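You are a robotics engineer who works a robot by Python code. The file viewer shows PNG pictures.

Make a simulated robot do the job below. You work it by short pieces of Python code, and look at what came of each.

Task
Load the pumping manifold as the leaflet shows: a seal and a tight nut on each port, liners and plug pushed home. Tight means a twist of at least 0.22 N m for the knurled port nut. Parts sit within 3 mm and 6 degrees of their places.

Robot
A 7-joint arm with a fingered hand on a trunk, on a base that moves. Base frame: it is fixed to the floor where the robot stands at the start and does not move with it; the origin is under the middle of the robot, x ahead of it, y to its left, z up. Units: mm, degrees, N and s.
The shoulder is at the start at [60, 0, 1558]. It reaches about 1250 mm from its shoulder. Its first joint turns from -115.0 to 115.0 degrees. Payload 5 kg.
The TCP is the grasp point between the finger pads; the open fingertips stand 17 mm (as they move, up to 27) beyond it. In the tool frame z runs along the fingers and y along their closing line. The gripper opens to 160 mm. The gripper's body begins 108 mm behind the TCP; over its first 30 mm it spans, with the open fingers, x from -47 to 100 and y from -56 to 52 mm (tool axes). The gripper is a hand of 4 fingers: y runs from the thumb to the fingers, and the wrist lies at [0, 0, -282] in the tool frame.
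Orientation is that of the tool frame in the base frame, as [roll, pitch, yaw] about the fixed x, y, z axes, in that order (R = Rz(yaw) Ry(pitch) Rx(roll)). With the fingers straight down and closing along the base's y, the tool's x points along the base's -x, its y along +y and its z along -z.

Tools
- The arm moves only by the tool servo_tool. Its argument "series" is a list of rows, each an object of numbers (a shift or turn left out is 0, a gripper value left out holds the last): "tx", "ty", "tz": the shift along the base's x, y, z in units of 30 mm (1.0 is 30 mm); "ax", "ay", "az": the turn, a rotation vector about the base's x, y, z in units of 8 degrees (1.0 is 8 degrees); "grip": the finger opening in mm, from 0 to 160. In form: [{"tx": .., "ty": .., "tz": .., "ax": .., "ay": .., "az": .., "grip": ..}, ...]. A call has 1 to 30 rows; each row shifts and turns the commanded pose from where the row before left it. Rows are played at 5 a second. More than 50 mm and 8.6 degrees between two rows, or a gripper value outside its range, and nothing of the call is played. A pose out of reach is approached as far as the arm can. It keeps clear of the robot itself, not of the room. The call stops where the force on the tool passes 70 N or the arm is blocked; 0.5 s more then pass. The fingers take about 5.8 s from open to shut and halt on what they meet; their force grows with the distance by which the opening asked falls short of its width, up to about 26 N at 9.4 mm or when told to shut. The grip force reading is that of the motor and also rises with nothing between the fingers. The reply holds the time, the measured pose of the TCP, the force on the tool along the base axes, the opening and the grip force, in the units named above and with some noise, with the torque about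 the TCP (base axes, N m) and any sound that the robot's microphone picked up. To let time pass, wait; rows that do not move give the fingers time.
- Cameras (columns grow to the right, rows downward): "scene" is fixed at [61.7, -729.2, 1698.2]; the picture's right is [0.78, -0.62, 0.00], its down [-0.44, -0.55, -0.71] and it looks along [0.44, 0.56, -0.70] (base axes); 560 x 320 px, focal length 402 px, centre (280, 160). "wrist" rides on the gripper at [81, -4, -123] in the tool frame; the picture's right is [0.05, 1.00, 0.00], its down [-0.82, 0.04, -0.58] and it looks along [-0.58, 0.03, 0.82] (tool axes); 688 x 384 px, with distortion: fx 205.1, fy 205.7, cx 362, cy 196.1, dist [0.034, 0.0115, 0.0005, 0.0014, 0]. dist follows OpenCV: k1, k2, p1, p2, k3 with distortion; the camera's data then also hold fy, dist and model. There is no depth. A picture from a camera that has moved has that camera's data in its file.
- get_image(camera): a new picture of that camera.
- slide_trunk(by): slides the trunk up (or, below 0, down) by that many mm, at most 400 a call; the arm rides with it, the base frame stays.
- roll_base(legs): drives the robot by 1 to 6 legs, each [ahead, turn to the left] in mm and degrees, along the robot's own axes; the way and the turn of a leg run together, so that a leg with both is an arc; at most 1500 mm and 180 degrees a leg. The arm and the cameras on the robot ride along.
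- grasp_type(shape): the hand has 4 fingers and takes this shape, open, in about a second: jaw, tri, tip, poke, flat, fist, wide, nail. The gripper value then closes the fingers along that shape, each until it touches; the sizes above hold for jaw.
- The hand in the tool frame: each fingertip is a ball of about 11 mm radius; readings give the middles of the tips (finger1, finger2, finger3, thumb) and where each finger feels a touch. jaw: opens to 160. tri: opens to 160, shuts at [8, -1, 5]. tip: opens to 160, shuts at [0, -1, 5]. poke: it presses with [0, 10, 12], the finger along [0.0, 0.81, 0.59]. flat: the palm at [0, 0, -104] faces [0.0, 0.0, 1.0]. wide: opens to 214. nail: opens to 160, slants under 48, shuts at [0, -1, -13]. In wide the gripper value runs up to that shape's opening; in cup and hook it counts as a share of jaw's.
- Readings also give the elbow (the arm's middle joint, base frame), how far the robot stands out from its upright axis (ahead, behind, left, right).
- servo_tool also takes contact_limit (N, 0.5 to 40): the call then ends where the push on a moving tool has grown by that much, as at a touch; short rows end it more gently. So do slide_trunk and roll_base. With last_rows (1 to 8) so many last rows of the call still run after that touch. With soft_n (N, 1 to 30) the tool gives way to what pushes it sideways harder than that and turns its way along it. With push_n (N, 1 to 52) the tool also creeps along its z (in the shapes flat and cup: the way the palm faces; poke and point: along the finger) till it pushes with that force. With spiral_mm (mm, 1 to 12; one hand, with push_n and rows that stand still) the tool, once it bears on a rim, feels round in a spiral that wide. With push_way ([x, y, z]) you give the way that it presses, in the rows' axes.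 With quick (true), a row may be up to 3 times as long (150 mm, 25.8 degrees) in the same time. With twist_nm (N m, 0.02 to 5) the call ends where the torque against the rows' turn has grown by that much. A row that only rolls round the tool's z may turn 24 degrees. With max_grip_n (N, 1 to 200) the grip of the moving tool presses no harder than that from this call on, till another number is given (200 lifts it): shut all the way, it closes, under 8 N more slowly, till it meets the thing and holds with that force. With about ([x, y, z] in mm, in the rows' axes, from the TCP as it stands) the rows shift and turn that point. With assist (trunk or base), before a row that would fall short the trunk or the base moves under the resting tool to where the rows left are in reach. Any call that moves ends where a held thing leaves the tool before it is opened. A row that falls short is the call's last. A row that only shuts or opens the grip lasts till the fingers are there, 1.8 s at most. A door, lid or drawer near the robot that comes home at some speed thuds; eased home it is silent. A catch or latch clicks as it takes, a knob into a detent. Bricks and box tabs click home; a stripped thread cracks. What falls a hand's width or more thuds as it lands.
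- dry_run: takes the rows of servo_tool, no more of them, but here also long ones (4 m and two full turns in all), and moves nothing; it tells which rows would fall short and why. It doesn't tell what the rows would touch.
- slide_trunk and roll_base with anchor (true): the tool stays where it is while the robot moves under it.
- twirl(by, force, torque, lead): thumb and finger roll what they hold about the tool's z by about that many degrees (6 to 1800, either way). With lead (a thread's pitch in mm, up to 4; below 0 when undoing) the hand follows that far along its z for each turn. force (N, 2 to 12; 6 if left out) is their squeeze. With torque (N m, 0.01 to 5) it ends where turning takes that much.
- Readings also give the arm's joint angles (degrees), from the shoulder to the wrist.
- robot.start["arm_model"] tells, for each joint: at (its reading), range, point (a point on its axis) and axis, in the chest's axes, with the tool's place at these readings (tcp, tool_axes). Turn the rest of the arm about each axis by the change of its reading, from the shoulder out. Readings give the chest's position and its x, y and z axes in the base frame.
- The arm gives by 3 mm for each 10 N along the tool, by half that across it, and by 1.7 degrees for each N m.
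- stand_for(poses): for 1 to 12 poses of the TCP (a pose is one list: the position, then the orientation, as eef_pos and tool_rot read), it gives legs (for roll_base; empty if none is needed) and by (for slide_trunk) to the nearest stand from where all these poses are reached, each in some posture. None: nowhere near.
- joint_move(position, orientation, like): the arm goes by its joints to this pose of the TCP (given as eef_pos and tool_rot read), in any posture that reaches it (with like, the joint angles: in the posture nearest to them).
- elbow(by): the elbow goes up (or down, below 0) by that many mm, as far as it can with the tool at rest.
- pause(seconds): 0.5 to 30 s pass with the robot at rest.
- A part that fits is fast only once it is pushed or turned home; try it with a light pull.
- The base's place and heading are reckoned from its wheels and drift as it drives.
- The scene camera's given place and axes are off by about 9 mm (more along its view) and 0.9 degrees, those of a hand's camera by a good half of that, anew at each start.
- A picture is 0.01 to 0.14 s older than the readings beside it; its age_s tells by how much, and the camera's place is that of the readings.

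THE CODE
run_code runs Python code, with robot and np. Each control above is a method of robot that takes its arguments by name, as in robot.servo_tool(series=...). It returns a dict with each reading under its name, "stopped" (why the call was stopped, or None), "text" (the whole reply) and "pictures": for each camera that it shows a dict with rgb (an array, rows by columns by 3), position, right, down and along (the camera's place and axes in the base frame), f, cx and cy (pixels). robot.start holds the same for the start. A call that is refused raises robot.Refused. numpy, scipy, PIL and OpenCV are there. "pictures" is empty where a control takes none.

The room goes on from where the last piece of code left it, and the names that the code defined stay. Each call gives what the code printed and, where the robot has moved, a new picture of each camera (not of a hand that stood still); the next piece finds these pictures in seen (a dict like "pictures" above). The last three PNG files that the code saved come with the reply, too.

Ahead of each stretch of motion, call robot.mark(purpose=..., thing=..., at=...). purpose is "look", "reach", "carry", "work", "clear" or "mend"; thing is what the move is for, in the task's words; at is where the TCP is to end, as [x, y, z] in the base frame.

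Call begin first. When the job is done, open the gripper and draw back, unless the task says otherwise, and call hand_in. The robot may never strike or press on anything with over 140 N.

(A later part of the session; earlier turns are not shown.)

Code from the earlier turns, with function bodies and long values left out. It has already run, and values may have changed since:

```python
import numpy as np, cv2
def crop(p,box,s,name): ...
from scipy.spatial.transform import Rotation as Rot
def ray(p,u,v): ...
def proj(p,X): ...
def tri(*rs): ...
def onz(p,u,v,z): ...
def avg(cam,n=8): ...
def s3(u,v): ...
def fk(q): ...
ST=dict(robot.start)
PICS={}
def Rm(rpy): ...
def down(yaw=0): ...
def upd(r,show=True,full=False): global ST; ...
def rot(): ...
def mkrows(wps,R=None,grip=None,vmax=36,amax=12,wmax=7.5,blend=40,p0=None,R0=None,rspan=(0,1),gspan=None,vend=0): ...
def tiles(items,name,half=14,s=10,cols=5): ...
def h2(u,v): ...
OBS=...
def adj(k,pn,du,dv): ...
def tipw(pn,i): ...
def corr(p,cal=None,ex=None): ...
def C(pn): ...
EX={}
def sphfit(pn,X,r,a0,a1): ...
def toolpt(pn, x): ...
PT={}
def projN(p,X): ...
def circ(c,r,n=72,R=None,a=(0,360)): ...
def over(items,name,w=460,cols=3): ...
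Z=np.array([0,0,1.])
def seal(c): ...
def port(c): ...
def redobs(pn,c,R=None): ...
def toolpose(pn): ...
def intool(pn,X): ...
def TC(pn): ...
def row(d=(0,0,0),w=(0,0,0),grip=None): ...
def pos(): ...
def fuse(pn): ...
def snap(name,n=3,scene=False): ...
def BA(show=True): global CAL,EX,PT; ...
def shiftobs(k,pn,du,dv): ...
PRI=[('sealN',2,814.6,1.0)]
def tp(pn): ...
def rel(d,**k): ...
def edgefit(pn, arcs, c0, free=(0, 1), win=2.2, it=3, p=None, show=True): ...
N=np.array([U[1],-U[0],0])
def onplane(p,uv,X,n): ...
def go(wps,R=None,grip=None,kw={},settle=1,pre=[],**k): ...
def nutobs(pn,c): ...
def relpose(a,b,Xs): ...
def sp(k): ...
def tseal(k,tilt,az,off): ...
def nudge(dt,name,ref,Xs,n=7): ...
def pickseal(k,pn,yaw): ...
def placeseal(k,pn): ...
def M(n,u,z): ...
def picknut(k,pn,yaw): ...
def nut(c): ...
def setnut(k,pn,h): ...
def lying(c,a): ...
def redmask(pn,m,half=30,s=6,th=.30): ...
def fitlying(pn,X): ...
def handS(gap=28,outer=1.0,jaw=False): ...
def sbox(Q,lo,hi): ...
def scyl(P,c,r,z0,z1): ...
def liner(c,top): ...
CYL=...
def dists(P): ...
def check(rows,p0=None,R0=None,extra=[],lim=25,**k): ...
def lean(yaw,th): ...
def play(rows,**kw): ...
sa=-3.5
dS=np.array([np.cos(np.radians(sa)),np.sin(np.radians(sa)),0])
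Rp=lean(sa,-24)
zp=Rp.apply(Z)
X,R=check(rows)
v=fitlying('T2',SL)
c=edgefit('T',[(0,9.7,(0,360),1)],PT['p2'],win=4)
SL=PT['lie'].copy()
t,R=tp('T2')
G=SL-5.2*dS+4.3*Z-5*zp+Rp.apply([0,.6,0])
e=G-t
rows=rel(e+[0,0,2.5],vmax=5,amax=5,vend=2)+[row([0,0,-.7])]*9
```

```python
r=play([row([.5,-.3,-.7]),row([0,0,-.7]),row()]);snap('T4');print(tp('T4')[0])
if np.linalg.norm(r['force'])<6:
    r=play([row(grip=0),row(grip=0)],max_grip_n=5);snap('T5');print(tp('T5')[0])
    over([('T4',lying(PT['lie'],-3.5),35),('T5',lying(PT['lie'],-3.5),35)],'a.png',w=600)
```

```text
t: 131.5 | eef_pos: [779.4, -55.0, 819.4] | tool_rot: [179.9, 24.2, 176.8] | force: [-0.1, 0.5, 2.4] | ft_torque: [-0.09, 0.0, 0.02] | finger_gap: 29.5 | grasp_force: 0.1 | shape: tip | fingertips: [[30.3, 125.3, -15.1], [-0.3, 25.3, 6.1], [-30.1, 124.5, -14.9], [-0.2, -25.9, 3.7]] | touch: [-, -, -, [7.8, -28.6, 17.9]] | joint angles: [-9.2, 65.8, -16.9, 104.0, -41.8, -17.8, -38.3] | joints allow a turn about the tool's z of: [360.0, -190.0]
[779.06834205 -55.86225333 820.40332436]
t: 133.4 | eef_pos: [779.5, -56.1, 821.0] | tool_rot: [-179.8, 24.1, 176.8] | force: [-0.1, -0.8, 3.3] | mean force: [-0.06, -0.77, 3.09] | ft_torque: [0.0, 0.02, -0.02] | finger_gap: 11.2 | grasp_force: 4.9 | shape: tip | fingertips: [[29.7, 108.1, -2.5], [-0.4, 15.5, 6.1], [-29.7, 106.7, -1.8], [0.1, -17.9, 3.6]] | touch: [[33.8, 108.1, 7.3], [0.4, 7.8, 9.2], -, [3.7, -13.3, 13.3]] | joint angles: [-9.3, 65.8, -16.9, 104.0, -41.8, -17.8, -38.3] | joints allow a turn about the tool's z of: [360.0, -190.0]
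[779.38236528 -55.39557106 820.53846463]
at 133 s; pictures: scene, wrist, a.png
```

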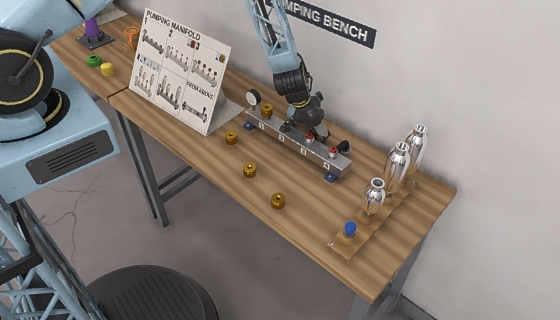

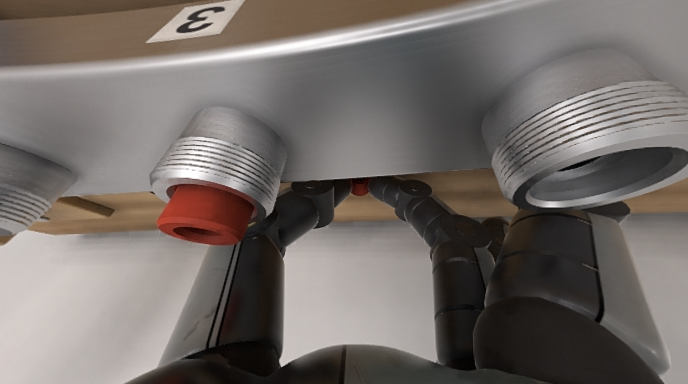

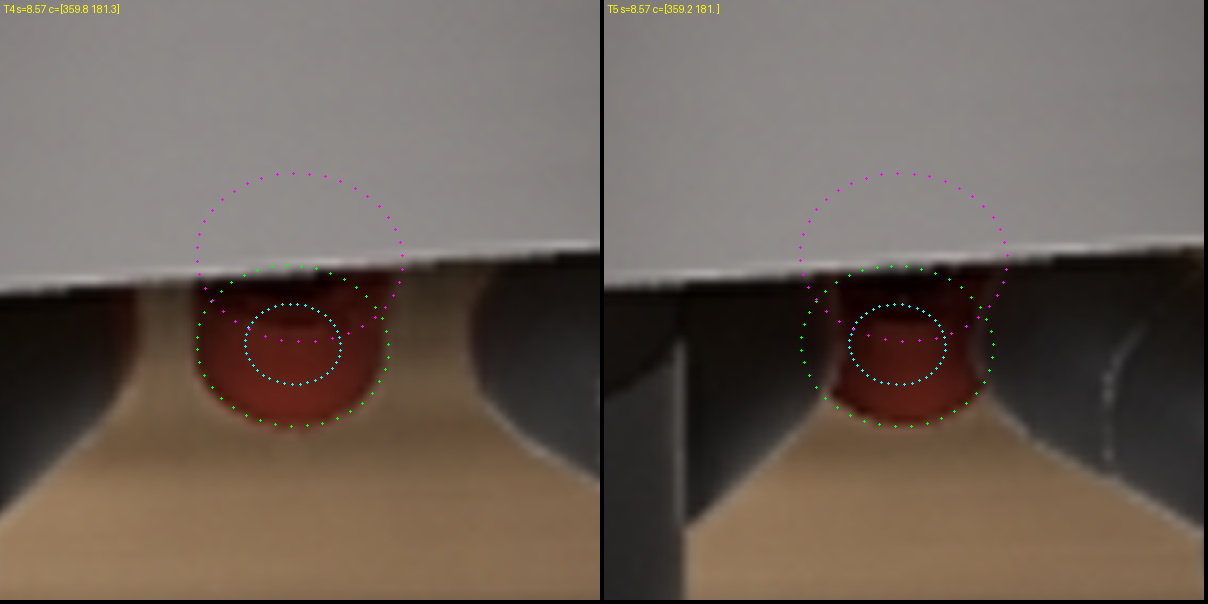

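```python
t5,R5=tp('T5');HS=R5.inv().apply(PT['lie']-t5);HA=R5.inv().apply(dS);print(HS,HA)
p=pos()
r=play([row([0,0,2]),row([0,0,4])]+rel(-22*zp+4*Z,vmax=8,amax=6)+[row()]);snap('T6')
def heldseal(pn,HS,HA):
    t,R=tp(pn);d=R.apply(HA);c=t+R.apply(HS);RR=Rot.align_vectors([d],[Z])[0];return [(c+7*d,9,RR),(c-7*d,4.5,RR),(c-7*d,9,RR)]
over([('T6',heldseal('T6',HS,HA),30)],'a.png',w=700)
```

```text
[-1.7500518  -1.02646415 13.0207987 ] [-0.91280429 -0.00435299  0.40837407]
t: 135.2 | eef_pos: [770.9, -53.0, 851.1] | tool_rot: [179.8, 24.2, 176.7] | force: [0.3, 0.4, 0.2] | ft_torque: [-0.01, 0.0, 0.02] | finger_gap: 10.4 | grasp_force: 2.9 | shape: tip | fingertips: [[29.9, 109.5, -3.9], [0.1, 16.5, 7.1], [-30.1, 110.0, -3.9], [0.1, -17.9, 3.6]] | touch: [-, [1.0, 9.0, 9.8], -, [2.1, -7.9, 9.5]] | joint angles: [-9.4, 62.2, -16.8, 107.2, -42.6, -17.3, -38.4] | joints allow a turn about the tool's z of: [360.0, -190.0]
at 135 s; pictures: scene, wrist, a.png
```

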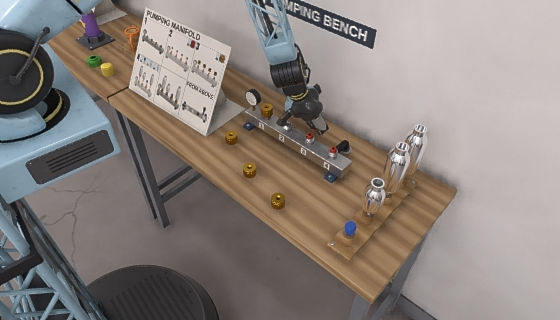

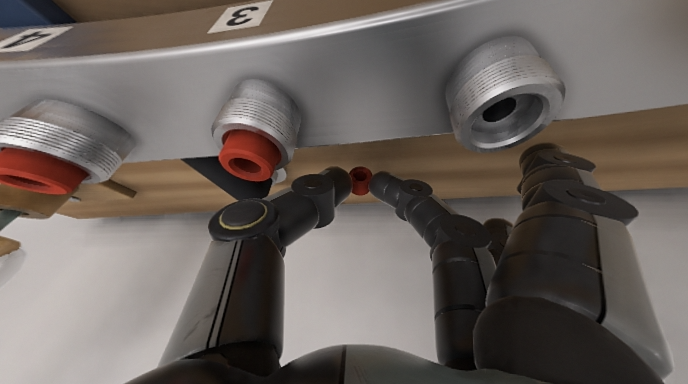

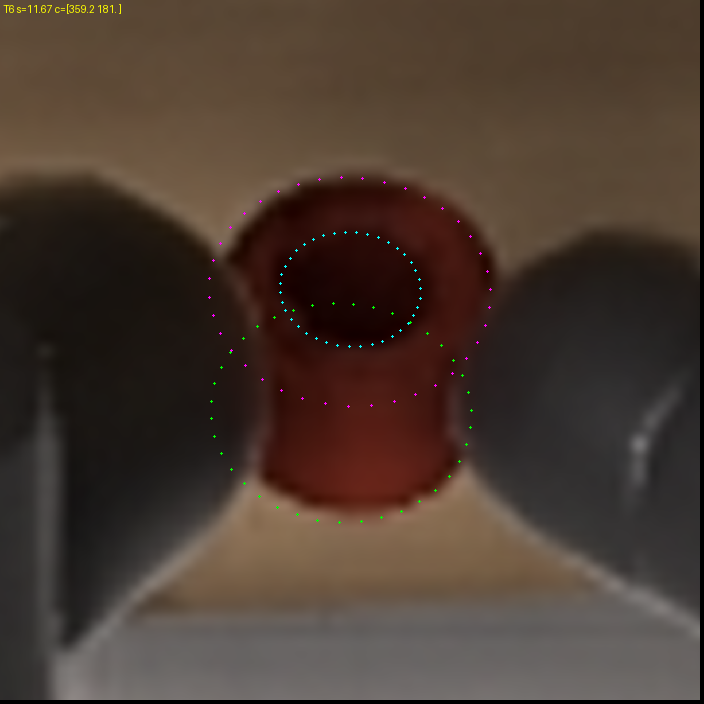

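```python
HS=HS+[0,.9,0]
Rq=lean(-97,66);print(Rq.apply(HA))
Gq=PT['p2']-Rq.apply(HS+7*HA);print(Gq)
check([row()],Gq-2*Z,Rq,gap=12,outer=.4,lim=60);check([row()],Gq-2*Z,Rq,gap=28,outer=1,lim=60)
p=pos()
rows=mkrows([p-60*zp+25*Z,M(-5,-105,955),Gq+22*Z],Rq,vmax=24,amax=7,wmax=8.3,blend=[30,30],rspan=(.3,.95))
X,R=check(rows,gap=12,outer=.4,lim=60);print(robot.dry_run(series=rows[:30])['text'])
```

```text
[-0.00410151  0.00231442 -0.99998891]
[691.97452872 -16.10960956 887.88709753]
1 {'table': (49.1, 'f3', 0), 'manifold': (22.8, 'thumb', 0), 'hose': (44.8, 'f3', 0), 'p2': (-0.8, 'thumb', 0), 'p3': (16.3, 'f3', 0), 'p4': (19.1, 'body', 0), 'short': (37.4, 'wrist', 0), 'tall1': (32.7, 'wrist', 0)}
1 {'table': (53.0, 'f3', 0), 'wall': (53.1, 'f1', 0), 'manifold': (22.9, 'thumb', 0), 'hose': (44.3, 'f3', 0), 'p2': (4.2, 'mid', 0), 'p3': (19.3, 'f3', 0), 'p4': (19.1, 'body', 0), 'short': (37.4, 'wrist', 0), 'tall1': (32.7, 'wrist', 0)}
26 {'table': (31.5, 'f1', 0), 'wall': (42.4, 'f3', 14), 'manifold': (19.4, 'f1', 0), 'hose': (48.0, 'thumb', 0), 'p1': (24.2, 'f1', 6), 'p2': (22.2, 'thumb', 25), 'p3': (17.3, 'thumb', 0), 'p4': (39.7, 'body', 25), 'tall1': (35.4, 'wrist', 25), 'short': (47.0, 'wrist', 25)}
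every row is in reach
fingertips at the last pose, as now bent (base frame): [[802.0, -22.0, 938.0], [708.0, -13.0, 907.0], [798.0, -46.0, 883.0], [674.0, -12.0, 908.0]]
at 135 s; pictures: scene, wrist
```

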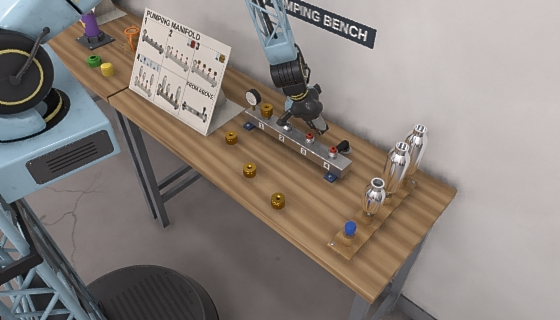

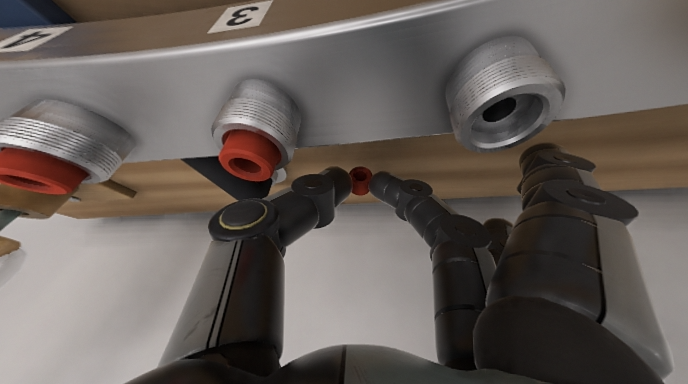

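```python
Rq=lean(-99,66);Gq=PT['p2']-Rq.apply(HS+7*HA)
rows=mkrows([p-60*zp+25*Z,M(-5,-105,955),Gq+22*Z],Rq,vmax=24,amax=7,wmax=8.3,blend=[30,30],rspan=(.3,.95))
robot.mark(purpose='mend',thing='seal',at=[float(x) for x in Gq])
r=play(rows+[row(),row()]);snap('U',scene=True);print(tp('U')[0],Gq)
q=PT['p2'];P2=[(q,12.5),(q,10.0),(q-6*Z,4.7)]
over([('U',P2+heldseal('U',HS,HA),34),('Us',P2+heldseal('U',HS,HA),20)],'a.png',w=700)
```

```text
t: 141.7 | eef_pos: [689.1, -16.5, 909.2] | tool_rot: [-179.1, -66.5, 80.3] | force: [0.5, 0.5, 0.7] | mean force: [-0.13, 0.09, 0.21] | ft_torque: [-0.04, 0.0, -0.02] | finger_gap: 11.2 | grasp_force: 3.3 | shape: tip | fingertips: [[29.7, 108.9, -3.3], [0.2, 16.3, 6.7], [-30.1, 110.0, -3.9], [0.1, -17.9, 3.6]] | touch: [-, [2.3, 8.4, 9.9], -, [2.3, -8.7, 9.4]] | joint angles: [62.9, 91.0, 52.7, 93.2, -0.3, 44.3, -29.4] | joints allow a turn about the tool's z of: [240.0, -100.0]
[689.57820256 -16.87805585 909.96849486] [691.58678001 -16.06064665 887.88709753]
at 142 s; pictures: scene, wrist, a.png
```

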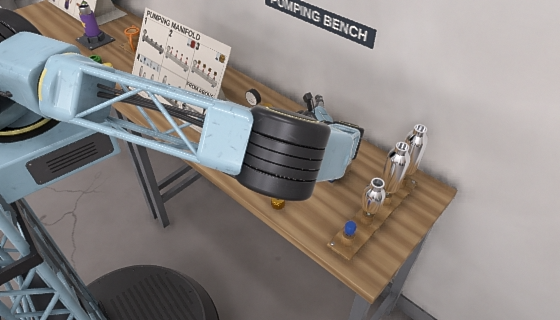

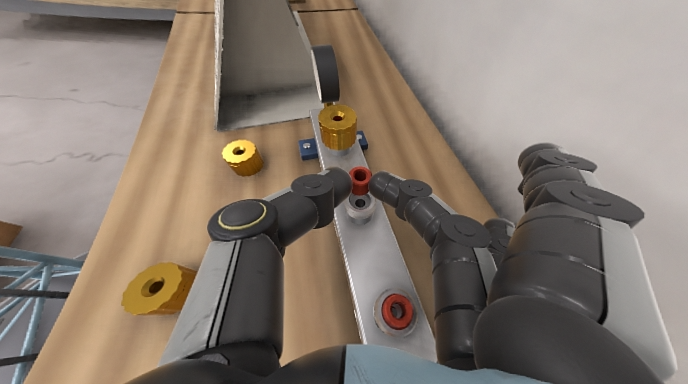

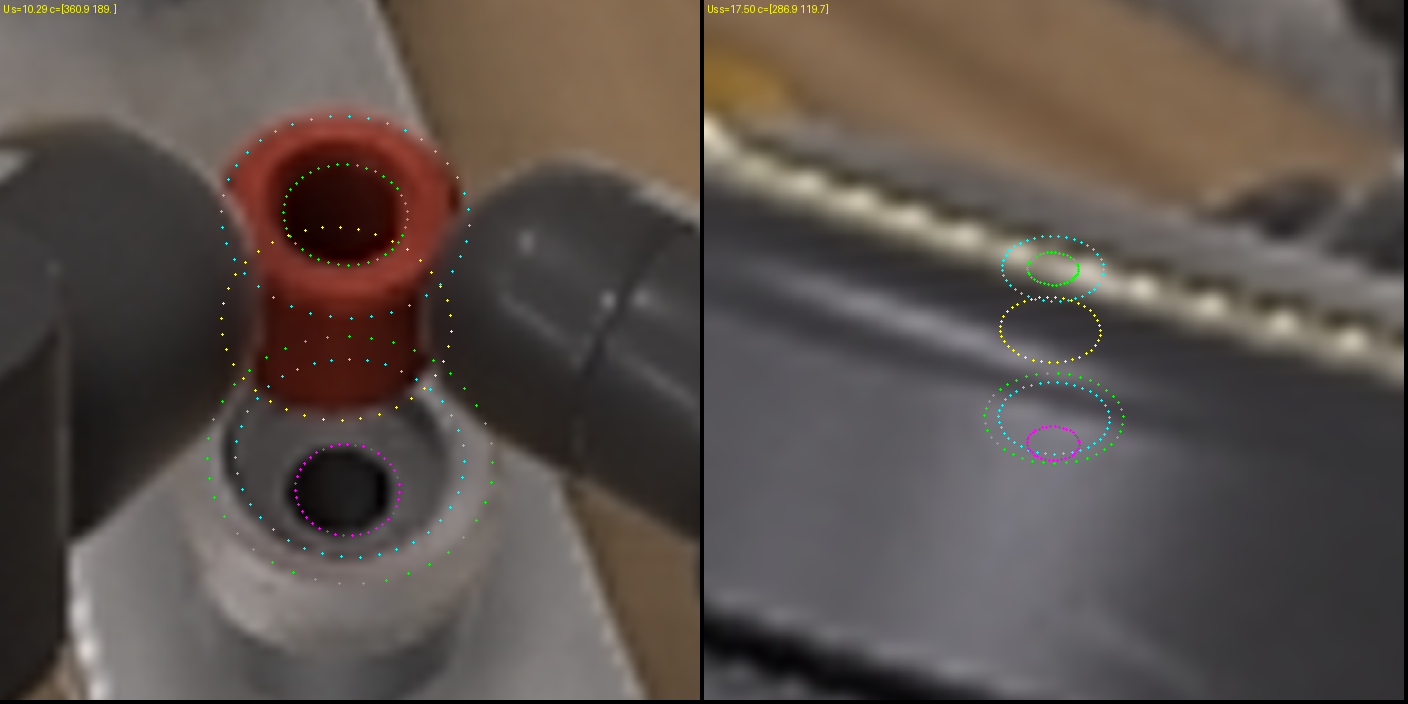

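```python
shiftobs('p2','U',-1.1,0.05)
tiles([('U',k,proj(C('U'),PT[k])) for k in('nutA','nutB','foot1')]+[('U','s3',proj(C('U'),PT['p3']+8*Z))],'b.png',half=20,s=8)
t,R=tp('U');c=onz(C('U'),*(proj(C('U'),t+R.apply(HS))+[-.4,-1.05]),(t+R.apply(HS))[2]+.3);HS=R.inv().apply(c-t)
qq=onz(C('U'),*OBS['p2']['U'],PT['p2'][2]);e=qq-(c+7*R.apply(HA));print(e)
rows=rel([e[0],e[1],e[2]+2.5],vmax=5,amax=5,vend=2)+[row([0,0,-.7])]*9
r=play(rows,contact_limit=1.5);snap('U2');t,R=tp('U2');print(t,PT['p2']-(t+R.apply(HS+7*HA)))
crop(PICS['U2'],(310,150,410,225),11,'a.png')
```

```text
[  1.35704594  -0.07885937 -22.50067668]
t: 145.1 | eef_pos: [692.0, -17.0, 884.4] | tool_rot: [-179.1, -66.5, 80.3] | force: [-0.6, 0.3, 1.3] | ft_torque: [0.01, 0.01, 0.01] | finger_gap: 11.6 | grasp_force: 2.8 | shape: tip | fingertips: [[29.7, 108.9, -3.3], [0.2, 16.3, 6.7], [-30.1, 110.0, -3.9], [0.1, -17.9, 3.6]] | touch: [-, [0.6, 7.7, 9.7], -, [-0.6, -9.7, 9.4]] | joint angles: [62.3, 93.2, 52.1, 90.9, -1.1, 44.7, -30.2] | joints allow a turn about the tool's z of: [250.0, -100.0] | stopped in row 14: the force on the tool changed by as much as was asked; the commanded pose now lies on the row's line, as far along as the tool got
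STOPPED stopped in row 14: the force on the tool changed by as much as was asked; the commanded pose now lies on the row's line, as far along as the tool got
[692.11412325 -17.21095293 884.97095389] [-0.19322811  0.16636574  2.48088277]
at 145 s; pictures: scene, wrist, b.png, a.png
```

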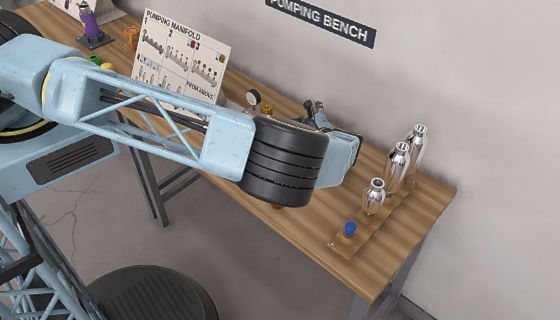

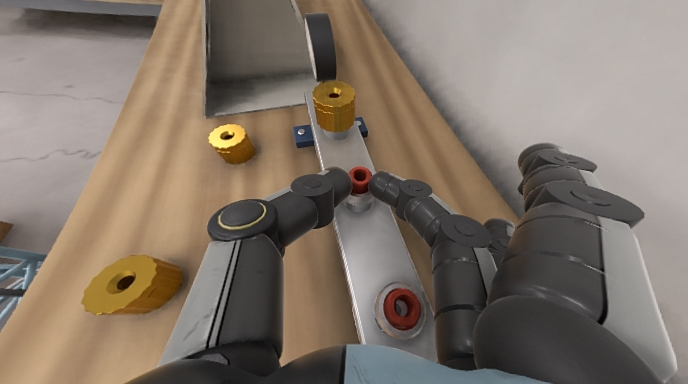

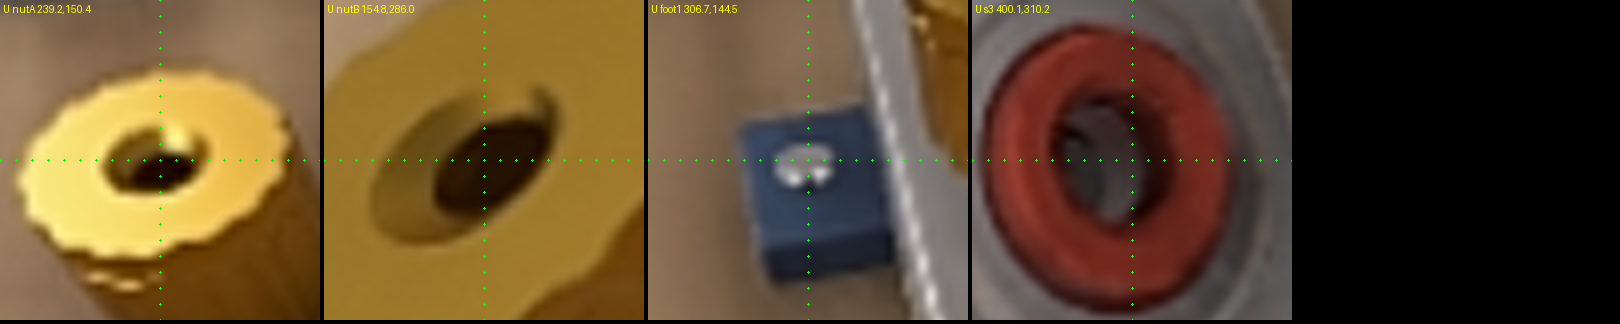

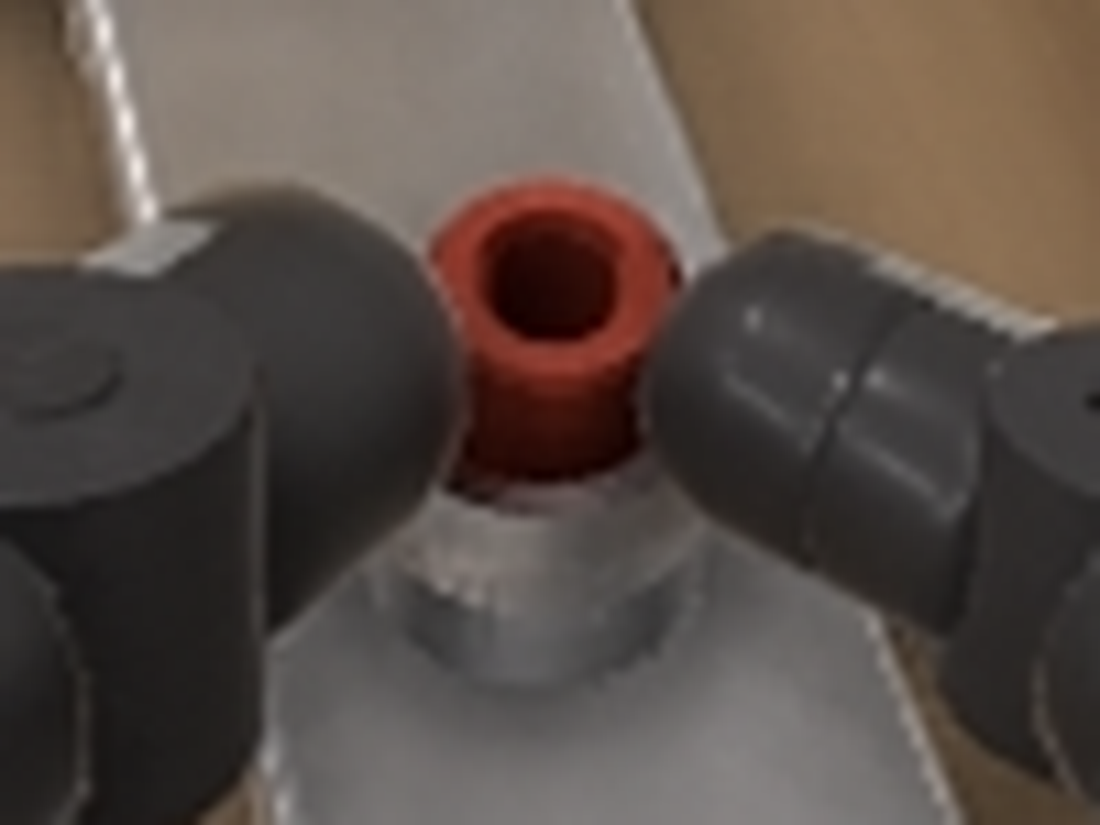

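```python
p=pos();robot.mark(purpose='clear',thing='seal',at=[p[0],p[1],915])
r=play([row([0,0,.4],grip=30),row(grip=30)]);snap('U3')
over([('U3',[(PT['p2']+8*Z,9),(PT['p2']+8*Z,5),(PT['p2'],12.5)],30)],'a.png',w=700)
CYL['p2'].append((PT['p2'],9,870,882))
q=PT['p1']
for yw in(-25,-30,-35,-40,-120,-125,-130,-135,40,45,50,55,135,140,145,150):
    print(yw,end=' ');check([row()],[q[0],q[1],889],down(yw),gap=48,outer=.5,lim=15)
```

```text
t: 147.0 | eef_pos: [692.1, -17.2, 884.3] | tool_rot: [-179.0, -66.5, 80.4] | force: [-0.7, 0.0, 0.2] | ft_torque: [0.01, 0.02, 0.01] | finger_gap: 29.1 | grasp_force: 0.1 | shape: tip | fingertips: [[30.0, 123.1, -13.1], [0.5, 26.0, 6.9], [-30.1, 124.6, -15.3], [-0.3, -27.3, 4.1]] | joint angles: [62.3, 93.2, 52.1, 90.9, -1.2, 44.7, -30.2] | joints allow a turn about the tool's z of: [250.0, -100.0]
-25 1 {'gauge': (1.0, 'mid', 0), 'p1': (3.4, 'thumb', 0)}
-30 1 {'gauge': (4.4, 'mid', 0), 'p1': (3.4, 'thumb', 0)}
-35 1 {'gauge': (7.8, 'mid', 0), 'p1': (3.4, 'thumb', 0)}
-40 1 {'gauge': (11.1, 'mid', 0), 'p1': (3.4, 'thumb', 0)}
-120 1 {'gauge': (10.3, 'thumb', 0), 'p1': (3.4, 'mid', 0)}
-125 1 {'gauge': (7.0, 'thumb', 0), 'p1': (3.4, 'mid', 0)}
-130 1 {'gauge': (3.6, 'thumb', 0), 'p1': (3.4, 'mid', 0)}
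-135 1 {'gauge': (0.2, 'thumb', 0), 'p1': (3.4, 'mid', 0)}
40 1 {'gauge': (-0.7, 'mid', 0), 'p1': (3.4, 'thumb', 0)}
45 1 {'gauge': (2.7, 'mid', 0), 'p1': (3.4, 'thumb', 0)}
50 1 {'gauge': (6.1, 'mid', 0), 'p1': (3.4, 'thumb', 0)}
55 1 {'gauge': (9.4, 'mid', 0), 'p1': (3.4, 'thumb', 0)}
135 1 {'gauge': (11.9, 'thumb', 0), 'p1': (3.4, 'mid', 0)}
140 1 {'gauge': (8.7, 'thumb', 0), 'p1': (3.4, 'mid', 0)}
145 1 {'gauge': (5.3, 'thumb', 0), 'p1': (3.4, 'mid', 0)}
150 1 {'gauge': (1.9, 'thumb', 0), 'p1': (3.4, 'mid', 0)}
at 147 s; pictures: scene, wrist, a.png
```

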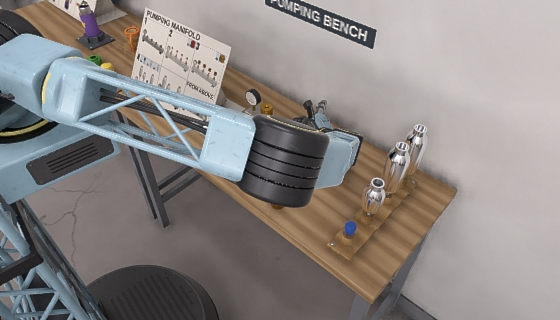

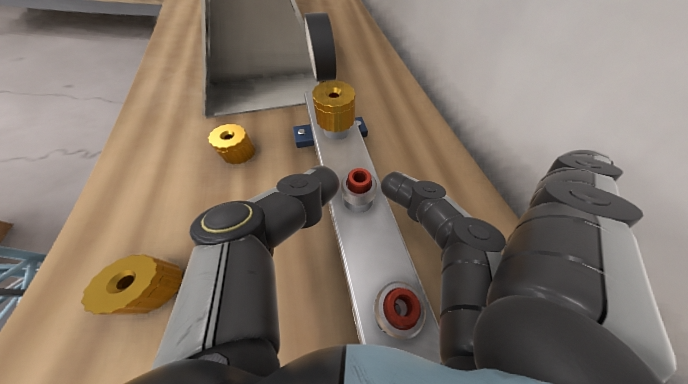

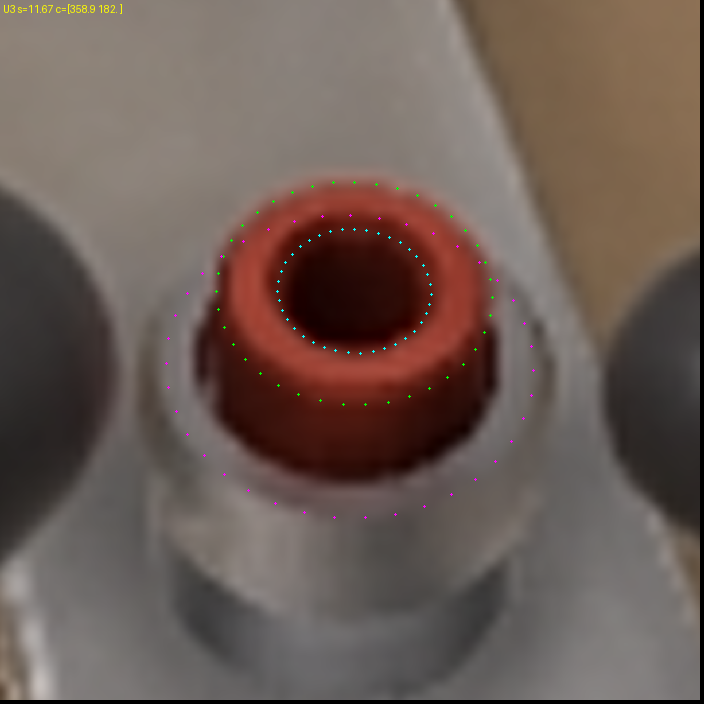

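```python
q=PT['p1'];p=pos()
rows=mkrows([[p[0],p[1],935],[q[0],q[1],935],[q[0],q[1],915]],down(-34),grip=50,vmax=22,amax=8,wmax=8.3,blend=[22,15],rspan=(.15,.88),gspan=.12)
X,R=check(rows,gap=40,lim=30)
robot.mark(purpose='reach',thing='knurled port nut',at=[q[0],q[1],888])
r=play(rows+[row()]);snap('V');t,R=tp('V');uv=nutobs('V',q+20*Z);print(t,onz(C('V'),*uv,893.3),q)
over([('V',nut(q+20*Z),50)],'a.png',w=600)
```

```text
18 {'manifold': (23.5, 'thumb', 0), 'p2': (8.7, 'thumb', 0), 'p3': (18.1, 'f3', 0), 'p4': (18.1, 'body', 0), 'p1': (7.6, 'mid', 17), 'gauge': (8.1, 'mid', 17)}
t: 151.1 | eef_pos: [680.2, 83.8, 914.9] | tool_rot: [179.9, 0.1, 146.3] | force: [-0.3, 0.3, 0.3] | ft_torque: [-0.02, -0.05, 0.0] | finger_gap: 48.1 | grasp_force: 0.1 | shape: tip | fingertips: [[30.0, 123.1, -13.1], [-0.1, 34.5, 6.5], [-30.1, 124.6, -15.3], [-0.2, -37.8, 5.6]] | joint angles: [9.7, 54.4, 22.0, 107.4, -42.9, 26.6, -12.9] | joints allow a turn about the tool's z of: [270.0, -180.0]
V nut shift [0.06 2.5 ] size 0.931
[679.09862513  84.0535092  915.51492391] [681.7  82.7 893.3] [679.36529991  84.01920897 874.00323323]
at 151 s; pictures: scene, wrist, a.png
```

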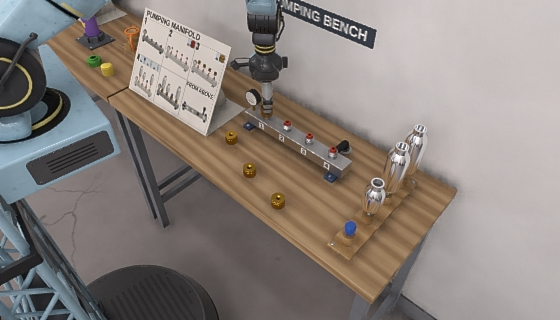

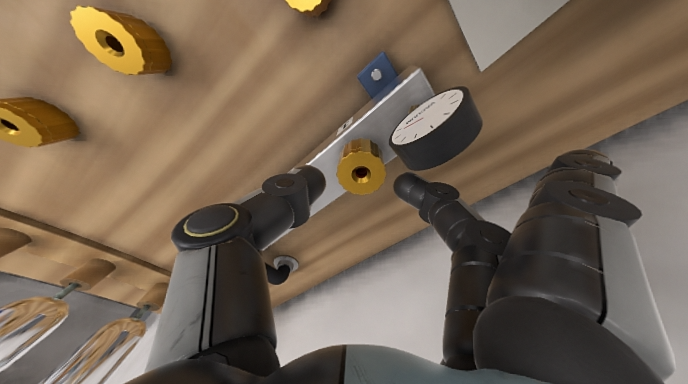

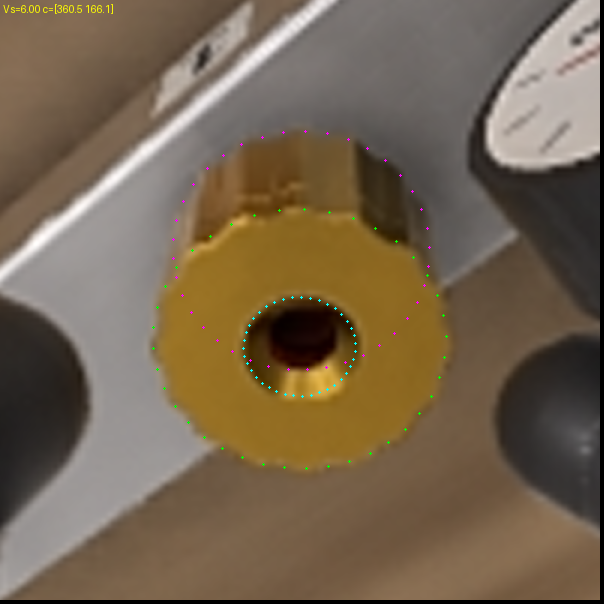

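```python
def yawnow():
    x=rot().apply([-1,0,0]);return np.degrees(np.arctan2(x[1],x[0]))
def turnrows(deg,wmax=14,dz=0,d=(0,0,0)):
    for n in range(1,60):
        v=np.array([min(wmax,7*(i+1),9*(n-i)) for i in range(n)],float)
        if v.sum()>=abs(deg):break
    v/=v.sum();return [row((np.array(d)+dz*Z)*k,[0,0,deg*k]) for k in v]
e=q+R.apply([0,.4,0])-t;e[2]=888.5-t[2]
r=play(rel(e,vmax=10,amax=6)+[row()])
robot.mark(purpose='work',thing='knurled port nut',at=[q[0],q[1],887])
r=play([row(grip=0)],max_grip_n=16)
r=play(turnrows(-87,dz=-.4),twist_nm=.3);print(yawnow())
snap('V2');over([('V2',nut(q+20*Z),50)],'a.png',w=600)
```

```text
t: 152.4 | eef_pos: [680.2, 85.3, 886.9] | tool_rot: [179.9, 0.1, 146.3] | force: [-0.2, -0.3, -1.5] | ft_torque: [0.02, 0.02, -0.01] | finger_gap: 48.1 | grasp_force: 0.0 | shape: tip | fingertips: [[30.0, 123.1, -13.1], [-0.1, 34.5, 6.5], [-30.1, 124.6, -15.3], [-0.2, -37.8, 5.6]] | joint angles: [8.3, 57.0, 20.2, 106.1, -43.8, 24.8, -12.2] | joints allow a turn about the tool's z of: [270.0, -180.0]
t: 154.5 | eef_pos: [680.2, 85.2, 886.8] | tool_rot: [179.8, 0.1, 146.4] | force: [-0.2, 0.2, -0.1] | mean force: [-0.25, -0.15, 0.05] | ft_torque: [0.02, -0.02, 0.04] | finger_gap: 34.4 | grasp_force: 15.4 | shape: tip | fingertips: [[29.6, 104.9, 0.2], [-0.2, 26.6, 5.5], [-29.7, 100.1, 2.3], [-0.1, -30.5, 4.1]] | touch: [-, [-1.4, 19.2, 5.8], -, [2.3, -19.6, 4.4]] | joint angles: [8.3, 57.0, 20.2, 106.1, -43.8, 24.7, -12.2] | joints allow a turn about the tool's z of: [270.0, -180.0]
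t: 156.5 | eef_pos: [679.2, 82.7, 886.4] | tool_rot: [179.8, 0.3, 59.1] | force: [-2.5, -1.9, 0.5] | ft_torque: [-0.01, -0.01, 0.01] | finger_gap: 34.1 | grasp_force: 15.6 | shape: tip | fingertips: [[29.6, 104.9, 0.2], [-0.2, 26.6, 5.5], [-29.4, 98.8, 2.8], [-0.1, -30.5, 4.1]] | touch: [-, [-1.1, 19.1, 6.3], -, [2.6, -20.5, 4.0]] | joint angles: [-5.0, 54.8, 3.5, 106.0, -9.8, 19.6, 47.3] | joints allow a turn about the tool's z of: [190.0, -270.0]
-120.9
at 156 s; pictures: scene, wrist, a.png
```

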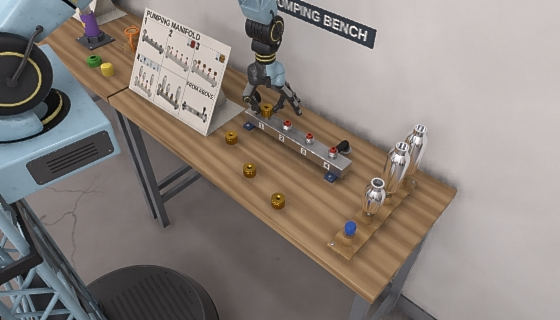

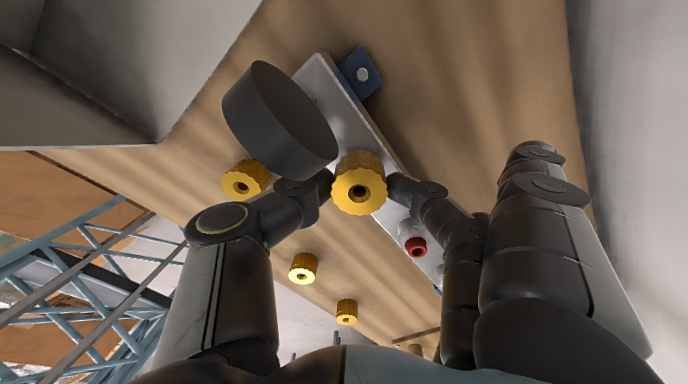

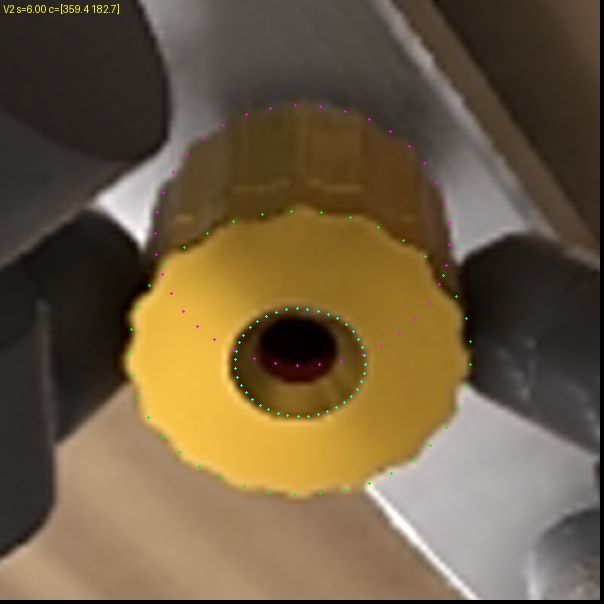

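```python
def brief(tag): print(tag,ST['t'],pos().round(1),'yaw',round(yawnow(),1),'F',ST['force'],'T',ST['ft_torque'],'gap',ST['finger_gap'],ST['grasp_force'],ST['stopped'],[l for l in ST['text'].split('\n') if l.startswith(('sound','heard','touch'))])
def qplay(tag,rows,**kw):
    for i in range(0,len(rows),30):
        r=upd(robot.servo_tool(series=rows[i:i+30],**kw),show=False);brief(tag)
        if r['stopped']:break
    return r
def restroke(y0,y1,q,gap=48,tw=.3):
    r=qplay('back',[row(grip=gap)]+turnrows(y0-yawnow(),wmax=23))
    assert not r['stopped'] and np.linalg.norm((pos()-q)[:2])<4
    r=qplay('turn',[row(grip=0)]+turnrows(y1-y0,dz=-.4),twist_nm=tw,max_grip_n=16);return r
for i in range(4):
    r=restroke(-34,-121,q)
    if r['stopped']:break
print(r['text'])
snap('V3');over([('V3',nut(q+19*Z),50)],'a.png',w=600)
```

```text
back 159.2 [679.4  84.7 887.4] yaw -33.9 F [-0.2, 0.9, 0.2] T [0.01, 0.01, -0.01] gap 47.5 0.1 None []
turn 162.1 [678.4  83.5 887.1] yaw -121.3 F [-3.8, -2.7, -0.2] T [-0.02, -0.01, 0.06] gap 35.8 16.0 None ['touch: [-, [0.5, 20.4, 5.8], -, [2.3, -20.5, 4.1]]']
back 165.8 [679.2  82.4 888.3] yaw -33.6 F [-0.5, 0.3, -0.2] T [0.01, -0.02, -0.01] gap 48.6 0.0 None []
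turn 168.8 [677.8  84.3 887.4] yaw -120.9 F [-2.6, -2.3, 0.1] T [-0.02, 0.0, 0.05] gap 35.6 15.8 None ['touch: [-, [0.6, 19.8, 5.6], -, [1.3, -20.0, 4.7]]']
back 171.7 [679.5  83.7 888.1] yaw -33.7 F [0.9, -0.1, 0.0] T [0.04, 0.0, -0.03] gap 48.1 0.2 None []
turn 174.7 [679.2  83.3 887.2] yaw -121.2 F [-2.0, -2.8, 1.1] T [0.0, -0.01, 0.02] gap 34.0 16.3 None ['touch: [-, [0.7, 18.6, 6.3], -, [-0.9, -20.0, 3.6]]']
back 178.1 [679.9  84.2 886.3] yaw -33.9 F [0.4, -0.5, -0.1] T [0.0, 0.05, -0.03] gap 46.9 0.1 None []
turn 181.1 [679.3  84.  885.6] yaw -121.2 F [-1.8, -3.7, -0.9] T [-0.02, 0.02, 0.04] gap 33.5 16.2 None ['touch: [-, [2.0, 19.1, 5.8], -, [-0.8, -19.2, 4.6]]']
t: 181.1
eef_pos: [679.1, 84.1, 884.8]
tool_rot: [180.0, 0.3, 58.8]
force: [-1.8, -3.7, -0.9]
ft_torque: [-0.02, 0.02, 0.04]
finger_gap: 33.5
grasp_force: 16.2
shape: tip
fingertips: [[30.0, 98.3, 4.1], [0.2, 26.5, 6.4], [-30.7, 108.0, -0.5], [-0.2, -29.1, 3.9]]
touch: [-, [2.0, 19.1, 5.8], -, [-0.8, -19.2, 4.6]]
joint angles: [-5.1, 55.0, 3.4, 105.9, -9.3, 19.4, 46.9]
elbow: [492.5, 41.1, 1592.0]
joints allow a turn about the tool's z of: [190.0, -270.0]
trunk travel left (down, up): [-691.0, 299.0]
robot x, y, heading: [-1.3, -2.3, -0.1]
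stands out: [795.0, 310.0, 350.0, 350.0]
chest position: [-0.2, -0.1, 1337.4]
chest axes: [[1.0, -0.0001, -0.0001], [0.0001, 1.0, 0.0], [0.0001, 0.0, 1.0]]
at 181 s; pictures: scene, wrist, a.png
```

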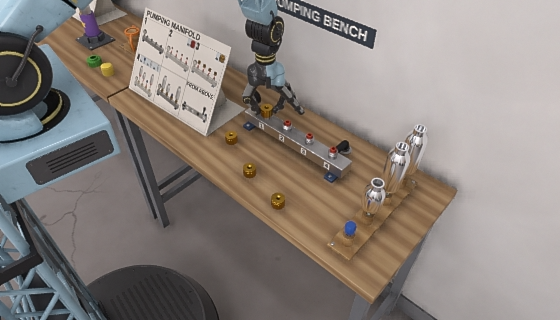

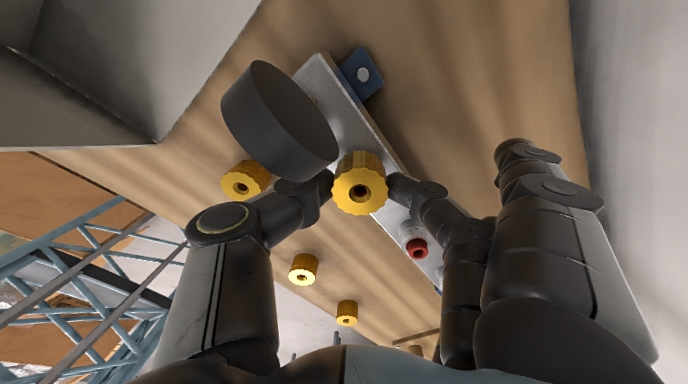

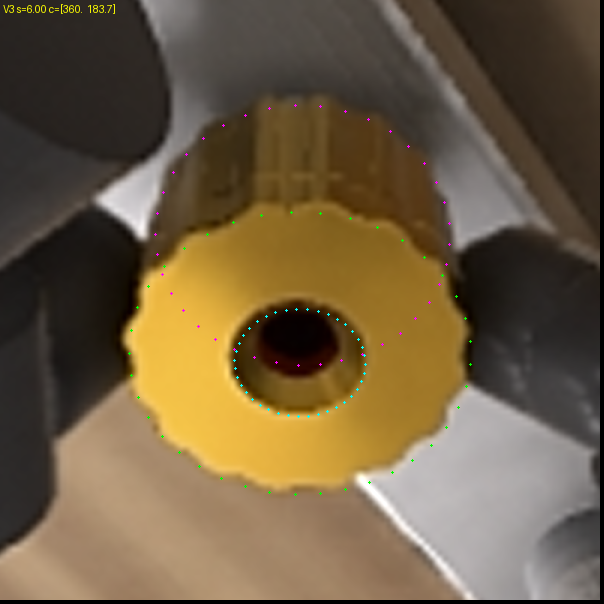

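```python
d=relpose('V2','V3',[PT['nutA'],PT['nutB'],PT['nutC'],PT['p2']+8*Z,M(40,50,813),M(-24,-30,848.5)+N*48.5])
def holez(pn,q,z0,p=None):
    return edgefit(pn,[(0,7.7,(0,360),1)],[q[0],q[1],z0],free=(0,1),win=3,p=p,show=False)
c2=holez('V2',q,894);p3=dict(C('V2'),position=C('V2')['position']+d,rgb=PICS['V3']['rgb']);c3=holez('V3',q,894,p3)
dx=tp('V2')[1].inv().apply(c3-c2);print(c2,c3,dx,'sunk',dx[0]*115/81)
```

```text
V2 V3 [-0.43  0.1  -1.52] tool [-0.13 -0.42  1.52] 0.32
[678.95663176  84.1091029  894.        ] [679.477197    84.94294629 894.        ] [ 0.98281332  0.01811702 -0.00572031] sunk 1.39535223989461
at 181 s; pictures: none, as the robot has not moved
```

```python
for i in range(5):
    r=restroke(-34,-121,q)
    if r['stopped'] or r['ft_torque'][2]>.13:break
snap('V4');over([('V4',nut(q+17*Z),50)],'a.png',w=600)
```

```text
back 183.8 [680.4  84.6 886.2] yaw -33.2 F [-2.0, 1.1, 0.0] T [-0.03, -0.03, 0.03] gap 47.9 0.1 None []
turn 186.8 [679.5  83.4 885. ] yaw -121.0 F [-3.5, -4.5, 0.2] T [0.0, 0.02, 0.01] gap 33.9 16.0 None ['touch: [-, [-0.3, 19.2, 6.3], -, [-1.1, -20.8, 4.5]]']
back 190.2 [679.   84.6 885.4] yaw -33.3 F [0.8, 0.9, -0.7] T [-0.02, -0.04, 0.02] gap 48.6 0.0 None []
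turn 193.2 [678.8  83.6 883.8] yaw -120.8 F [-2.1, -2.0, 1.1] T [-0.03, -0.05, 0.01] gap 34.0 15.9 None ['touch: [-, [-0.6, 19.7, 6.0], -, [0.7, -19.7, 3.9]]']
back 195.9 [679.5  84.3 883.8] yaw -33.5 F [0.5, -0.4, 1.0] T [0.05, -0.01, 0.02] gap 48.7 0.1 None []
turn 198.9 [678.8  83.1 883.3] yaw -121.2 F [-3.3, -1.9, 0.7] T [-0.04, -0.04, 0.06] gap 34.0 16.2 None ['touch: [-, [-0.1, 19.0, 5.9], -, [1.8, -20.6, 2.7]]']
back 201.6 [679.5  85.2 883.3] yaw -33.4 F [-0.6, 0.5, 0.1] T [-0.06, 0.0, -0.01] gap 48.4 0.1 None []
turn 204.6 [678.8  84.8 883.3] yaw -120.9 F [-1.6, -1.3, 1.0] T [-0.01, 0.0, 0.03] gap 35.0 16.1 None ['touch: [-, [-0.6, 19.5, 5.9], -, [1.0, -20.1, 3.0]]']
back 207.3 [679.6  84.9 882.4] yaw -33.0 F [-1.0, -0.8, 0.0] T [0.01, -0.04, 0.02] gap 48.8 0.1 None []
turn 210.3 [679.7  84.5 882.1] yaw -120.8 F [-0.5, -0.5, 0.0] T [0.02, -0.01, 0.07] gap 34.3 16.5 None ['touch: [-, [-1.4, 19.5, 5.9], -, [1.8, -19.6, 4.4]]']
at 210 s; pictures: scene, wrist, a.png
```

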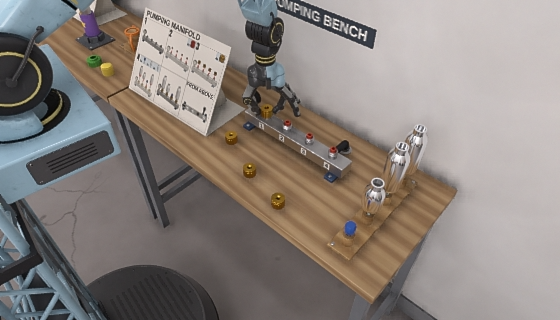

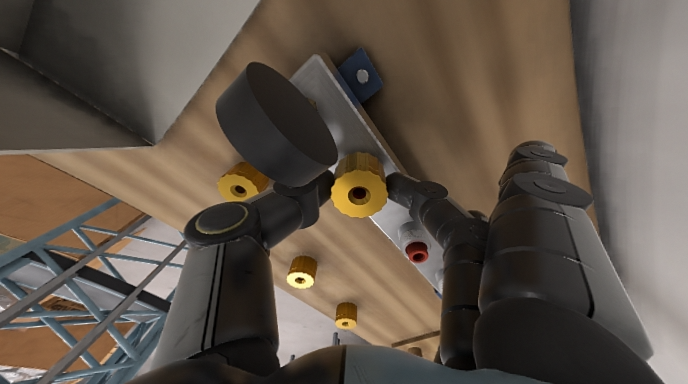

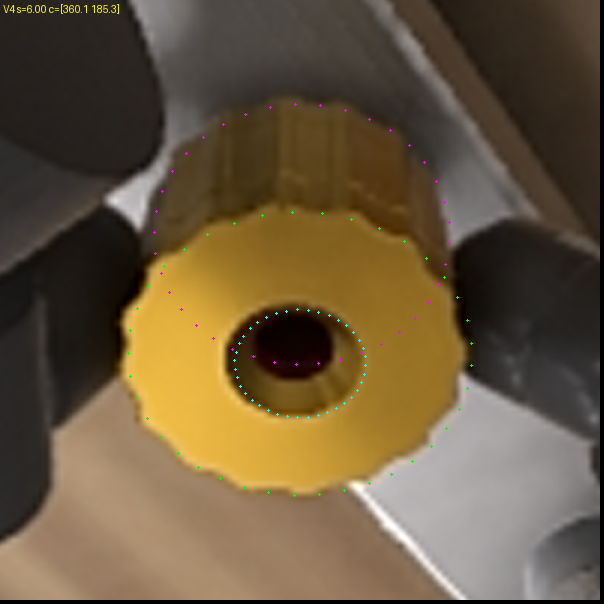

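```python
for i in range(6):
    r=restroke(-34,-121,q)
    if r['stopped'] or r['ft_torque'][2]>.13:break
snap('V5');over([('V5',nut(q+15*Z),50)],'a.png',w=600)
```

```text
back 212.9 [679.6  84.7 882. ] yaw -33.4 F [0.7, 0.3, 0.0] T [0.01, 0.02, 0.0] gap 48.6 0.2 None []
turn 216.5 [679.4  85.1 881.4] yaw -120.7 F [-0.1, 0.3, -2.1] T [-0.04, -0.07, -0.03] gap 34.0 15.8 None ['touch: [-, [-1.0, 19.9, 5.7], -, [1.7, -20.0, 4.4]]']
back 219.2 [680.   85.1 882.1] yaw -34.0 F [-0.1, 0.4, 1.0] T [0.01, -0.04, 0.02] gap 47.3 0.0 None []
turn 222.5 [680.3  85.4 881.9] yaw -117.1 F [-0.1, -0.1, 0.1] T [0.0, -0.02, 0.14] gap 32.9 15.8 stopped in row 9: the torque grew by the amount asked; the commanded pose is now the measured one ['touch: [-, [-0.7, 19.0, 6.4], -, [1.1, -20.3, 3.9]]']
at 223 s; pictures: scene, wrist, a.png
```

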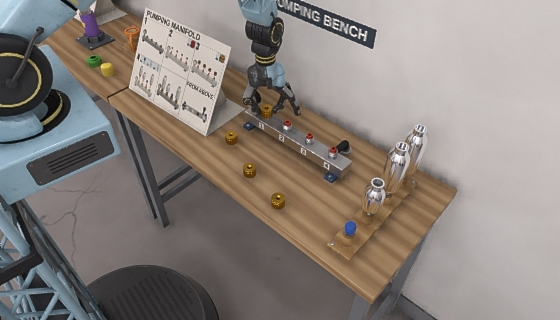

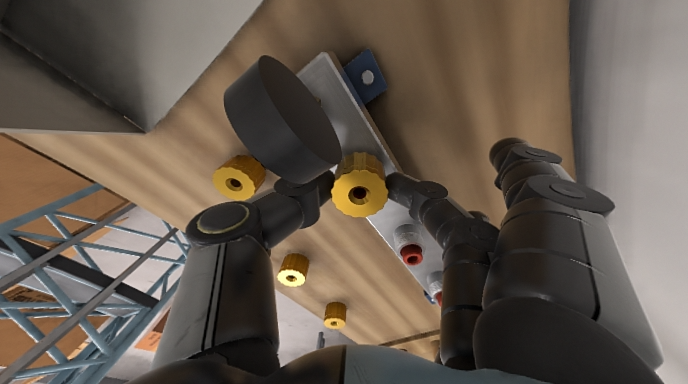

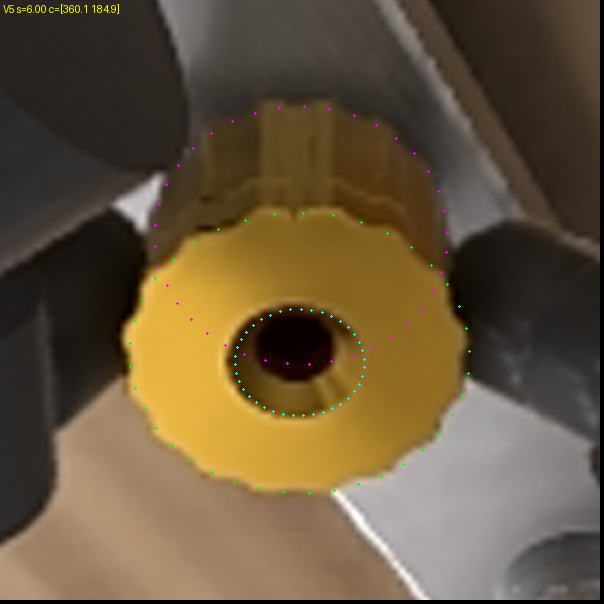

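```python
r=qplay('snug',[row(w=[0,0,-1.5])]*4,twist_nm=.22)
snap('V6');over([('V6',nut(q+15*Z),50)],'a.png',w=600)
```

```text
snug 223.7 [679.6  85.3 881.5] yaw -119.3 F [0.2, -0.6, 0.4] T [0.0, -0.02, 0.31] gap 32.9 16.4 stopped in row 4: the torque grew by the amount asked; the commanded pose is now the measured one ['touch: [-, [-0.7, 18.7, 6.3], -, [1.1, -20.2, 3.7]]']
at 224 s; pictures: scene, wrist, a.png
```

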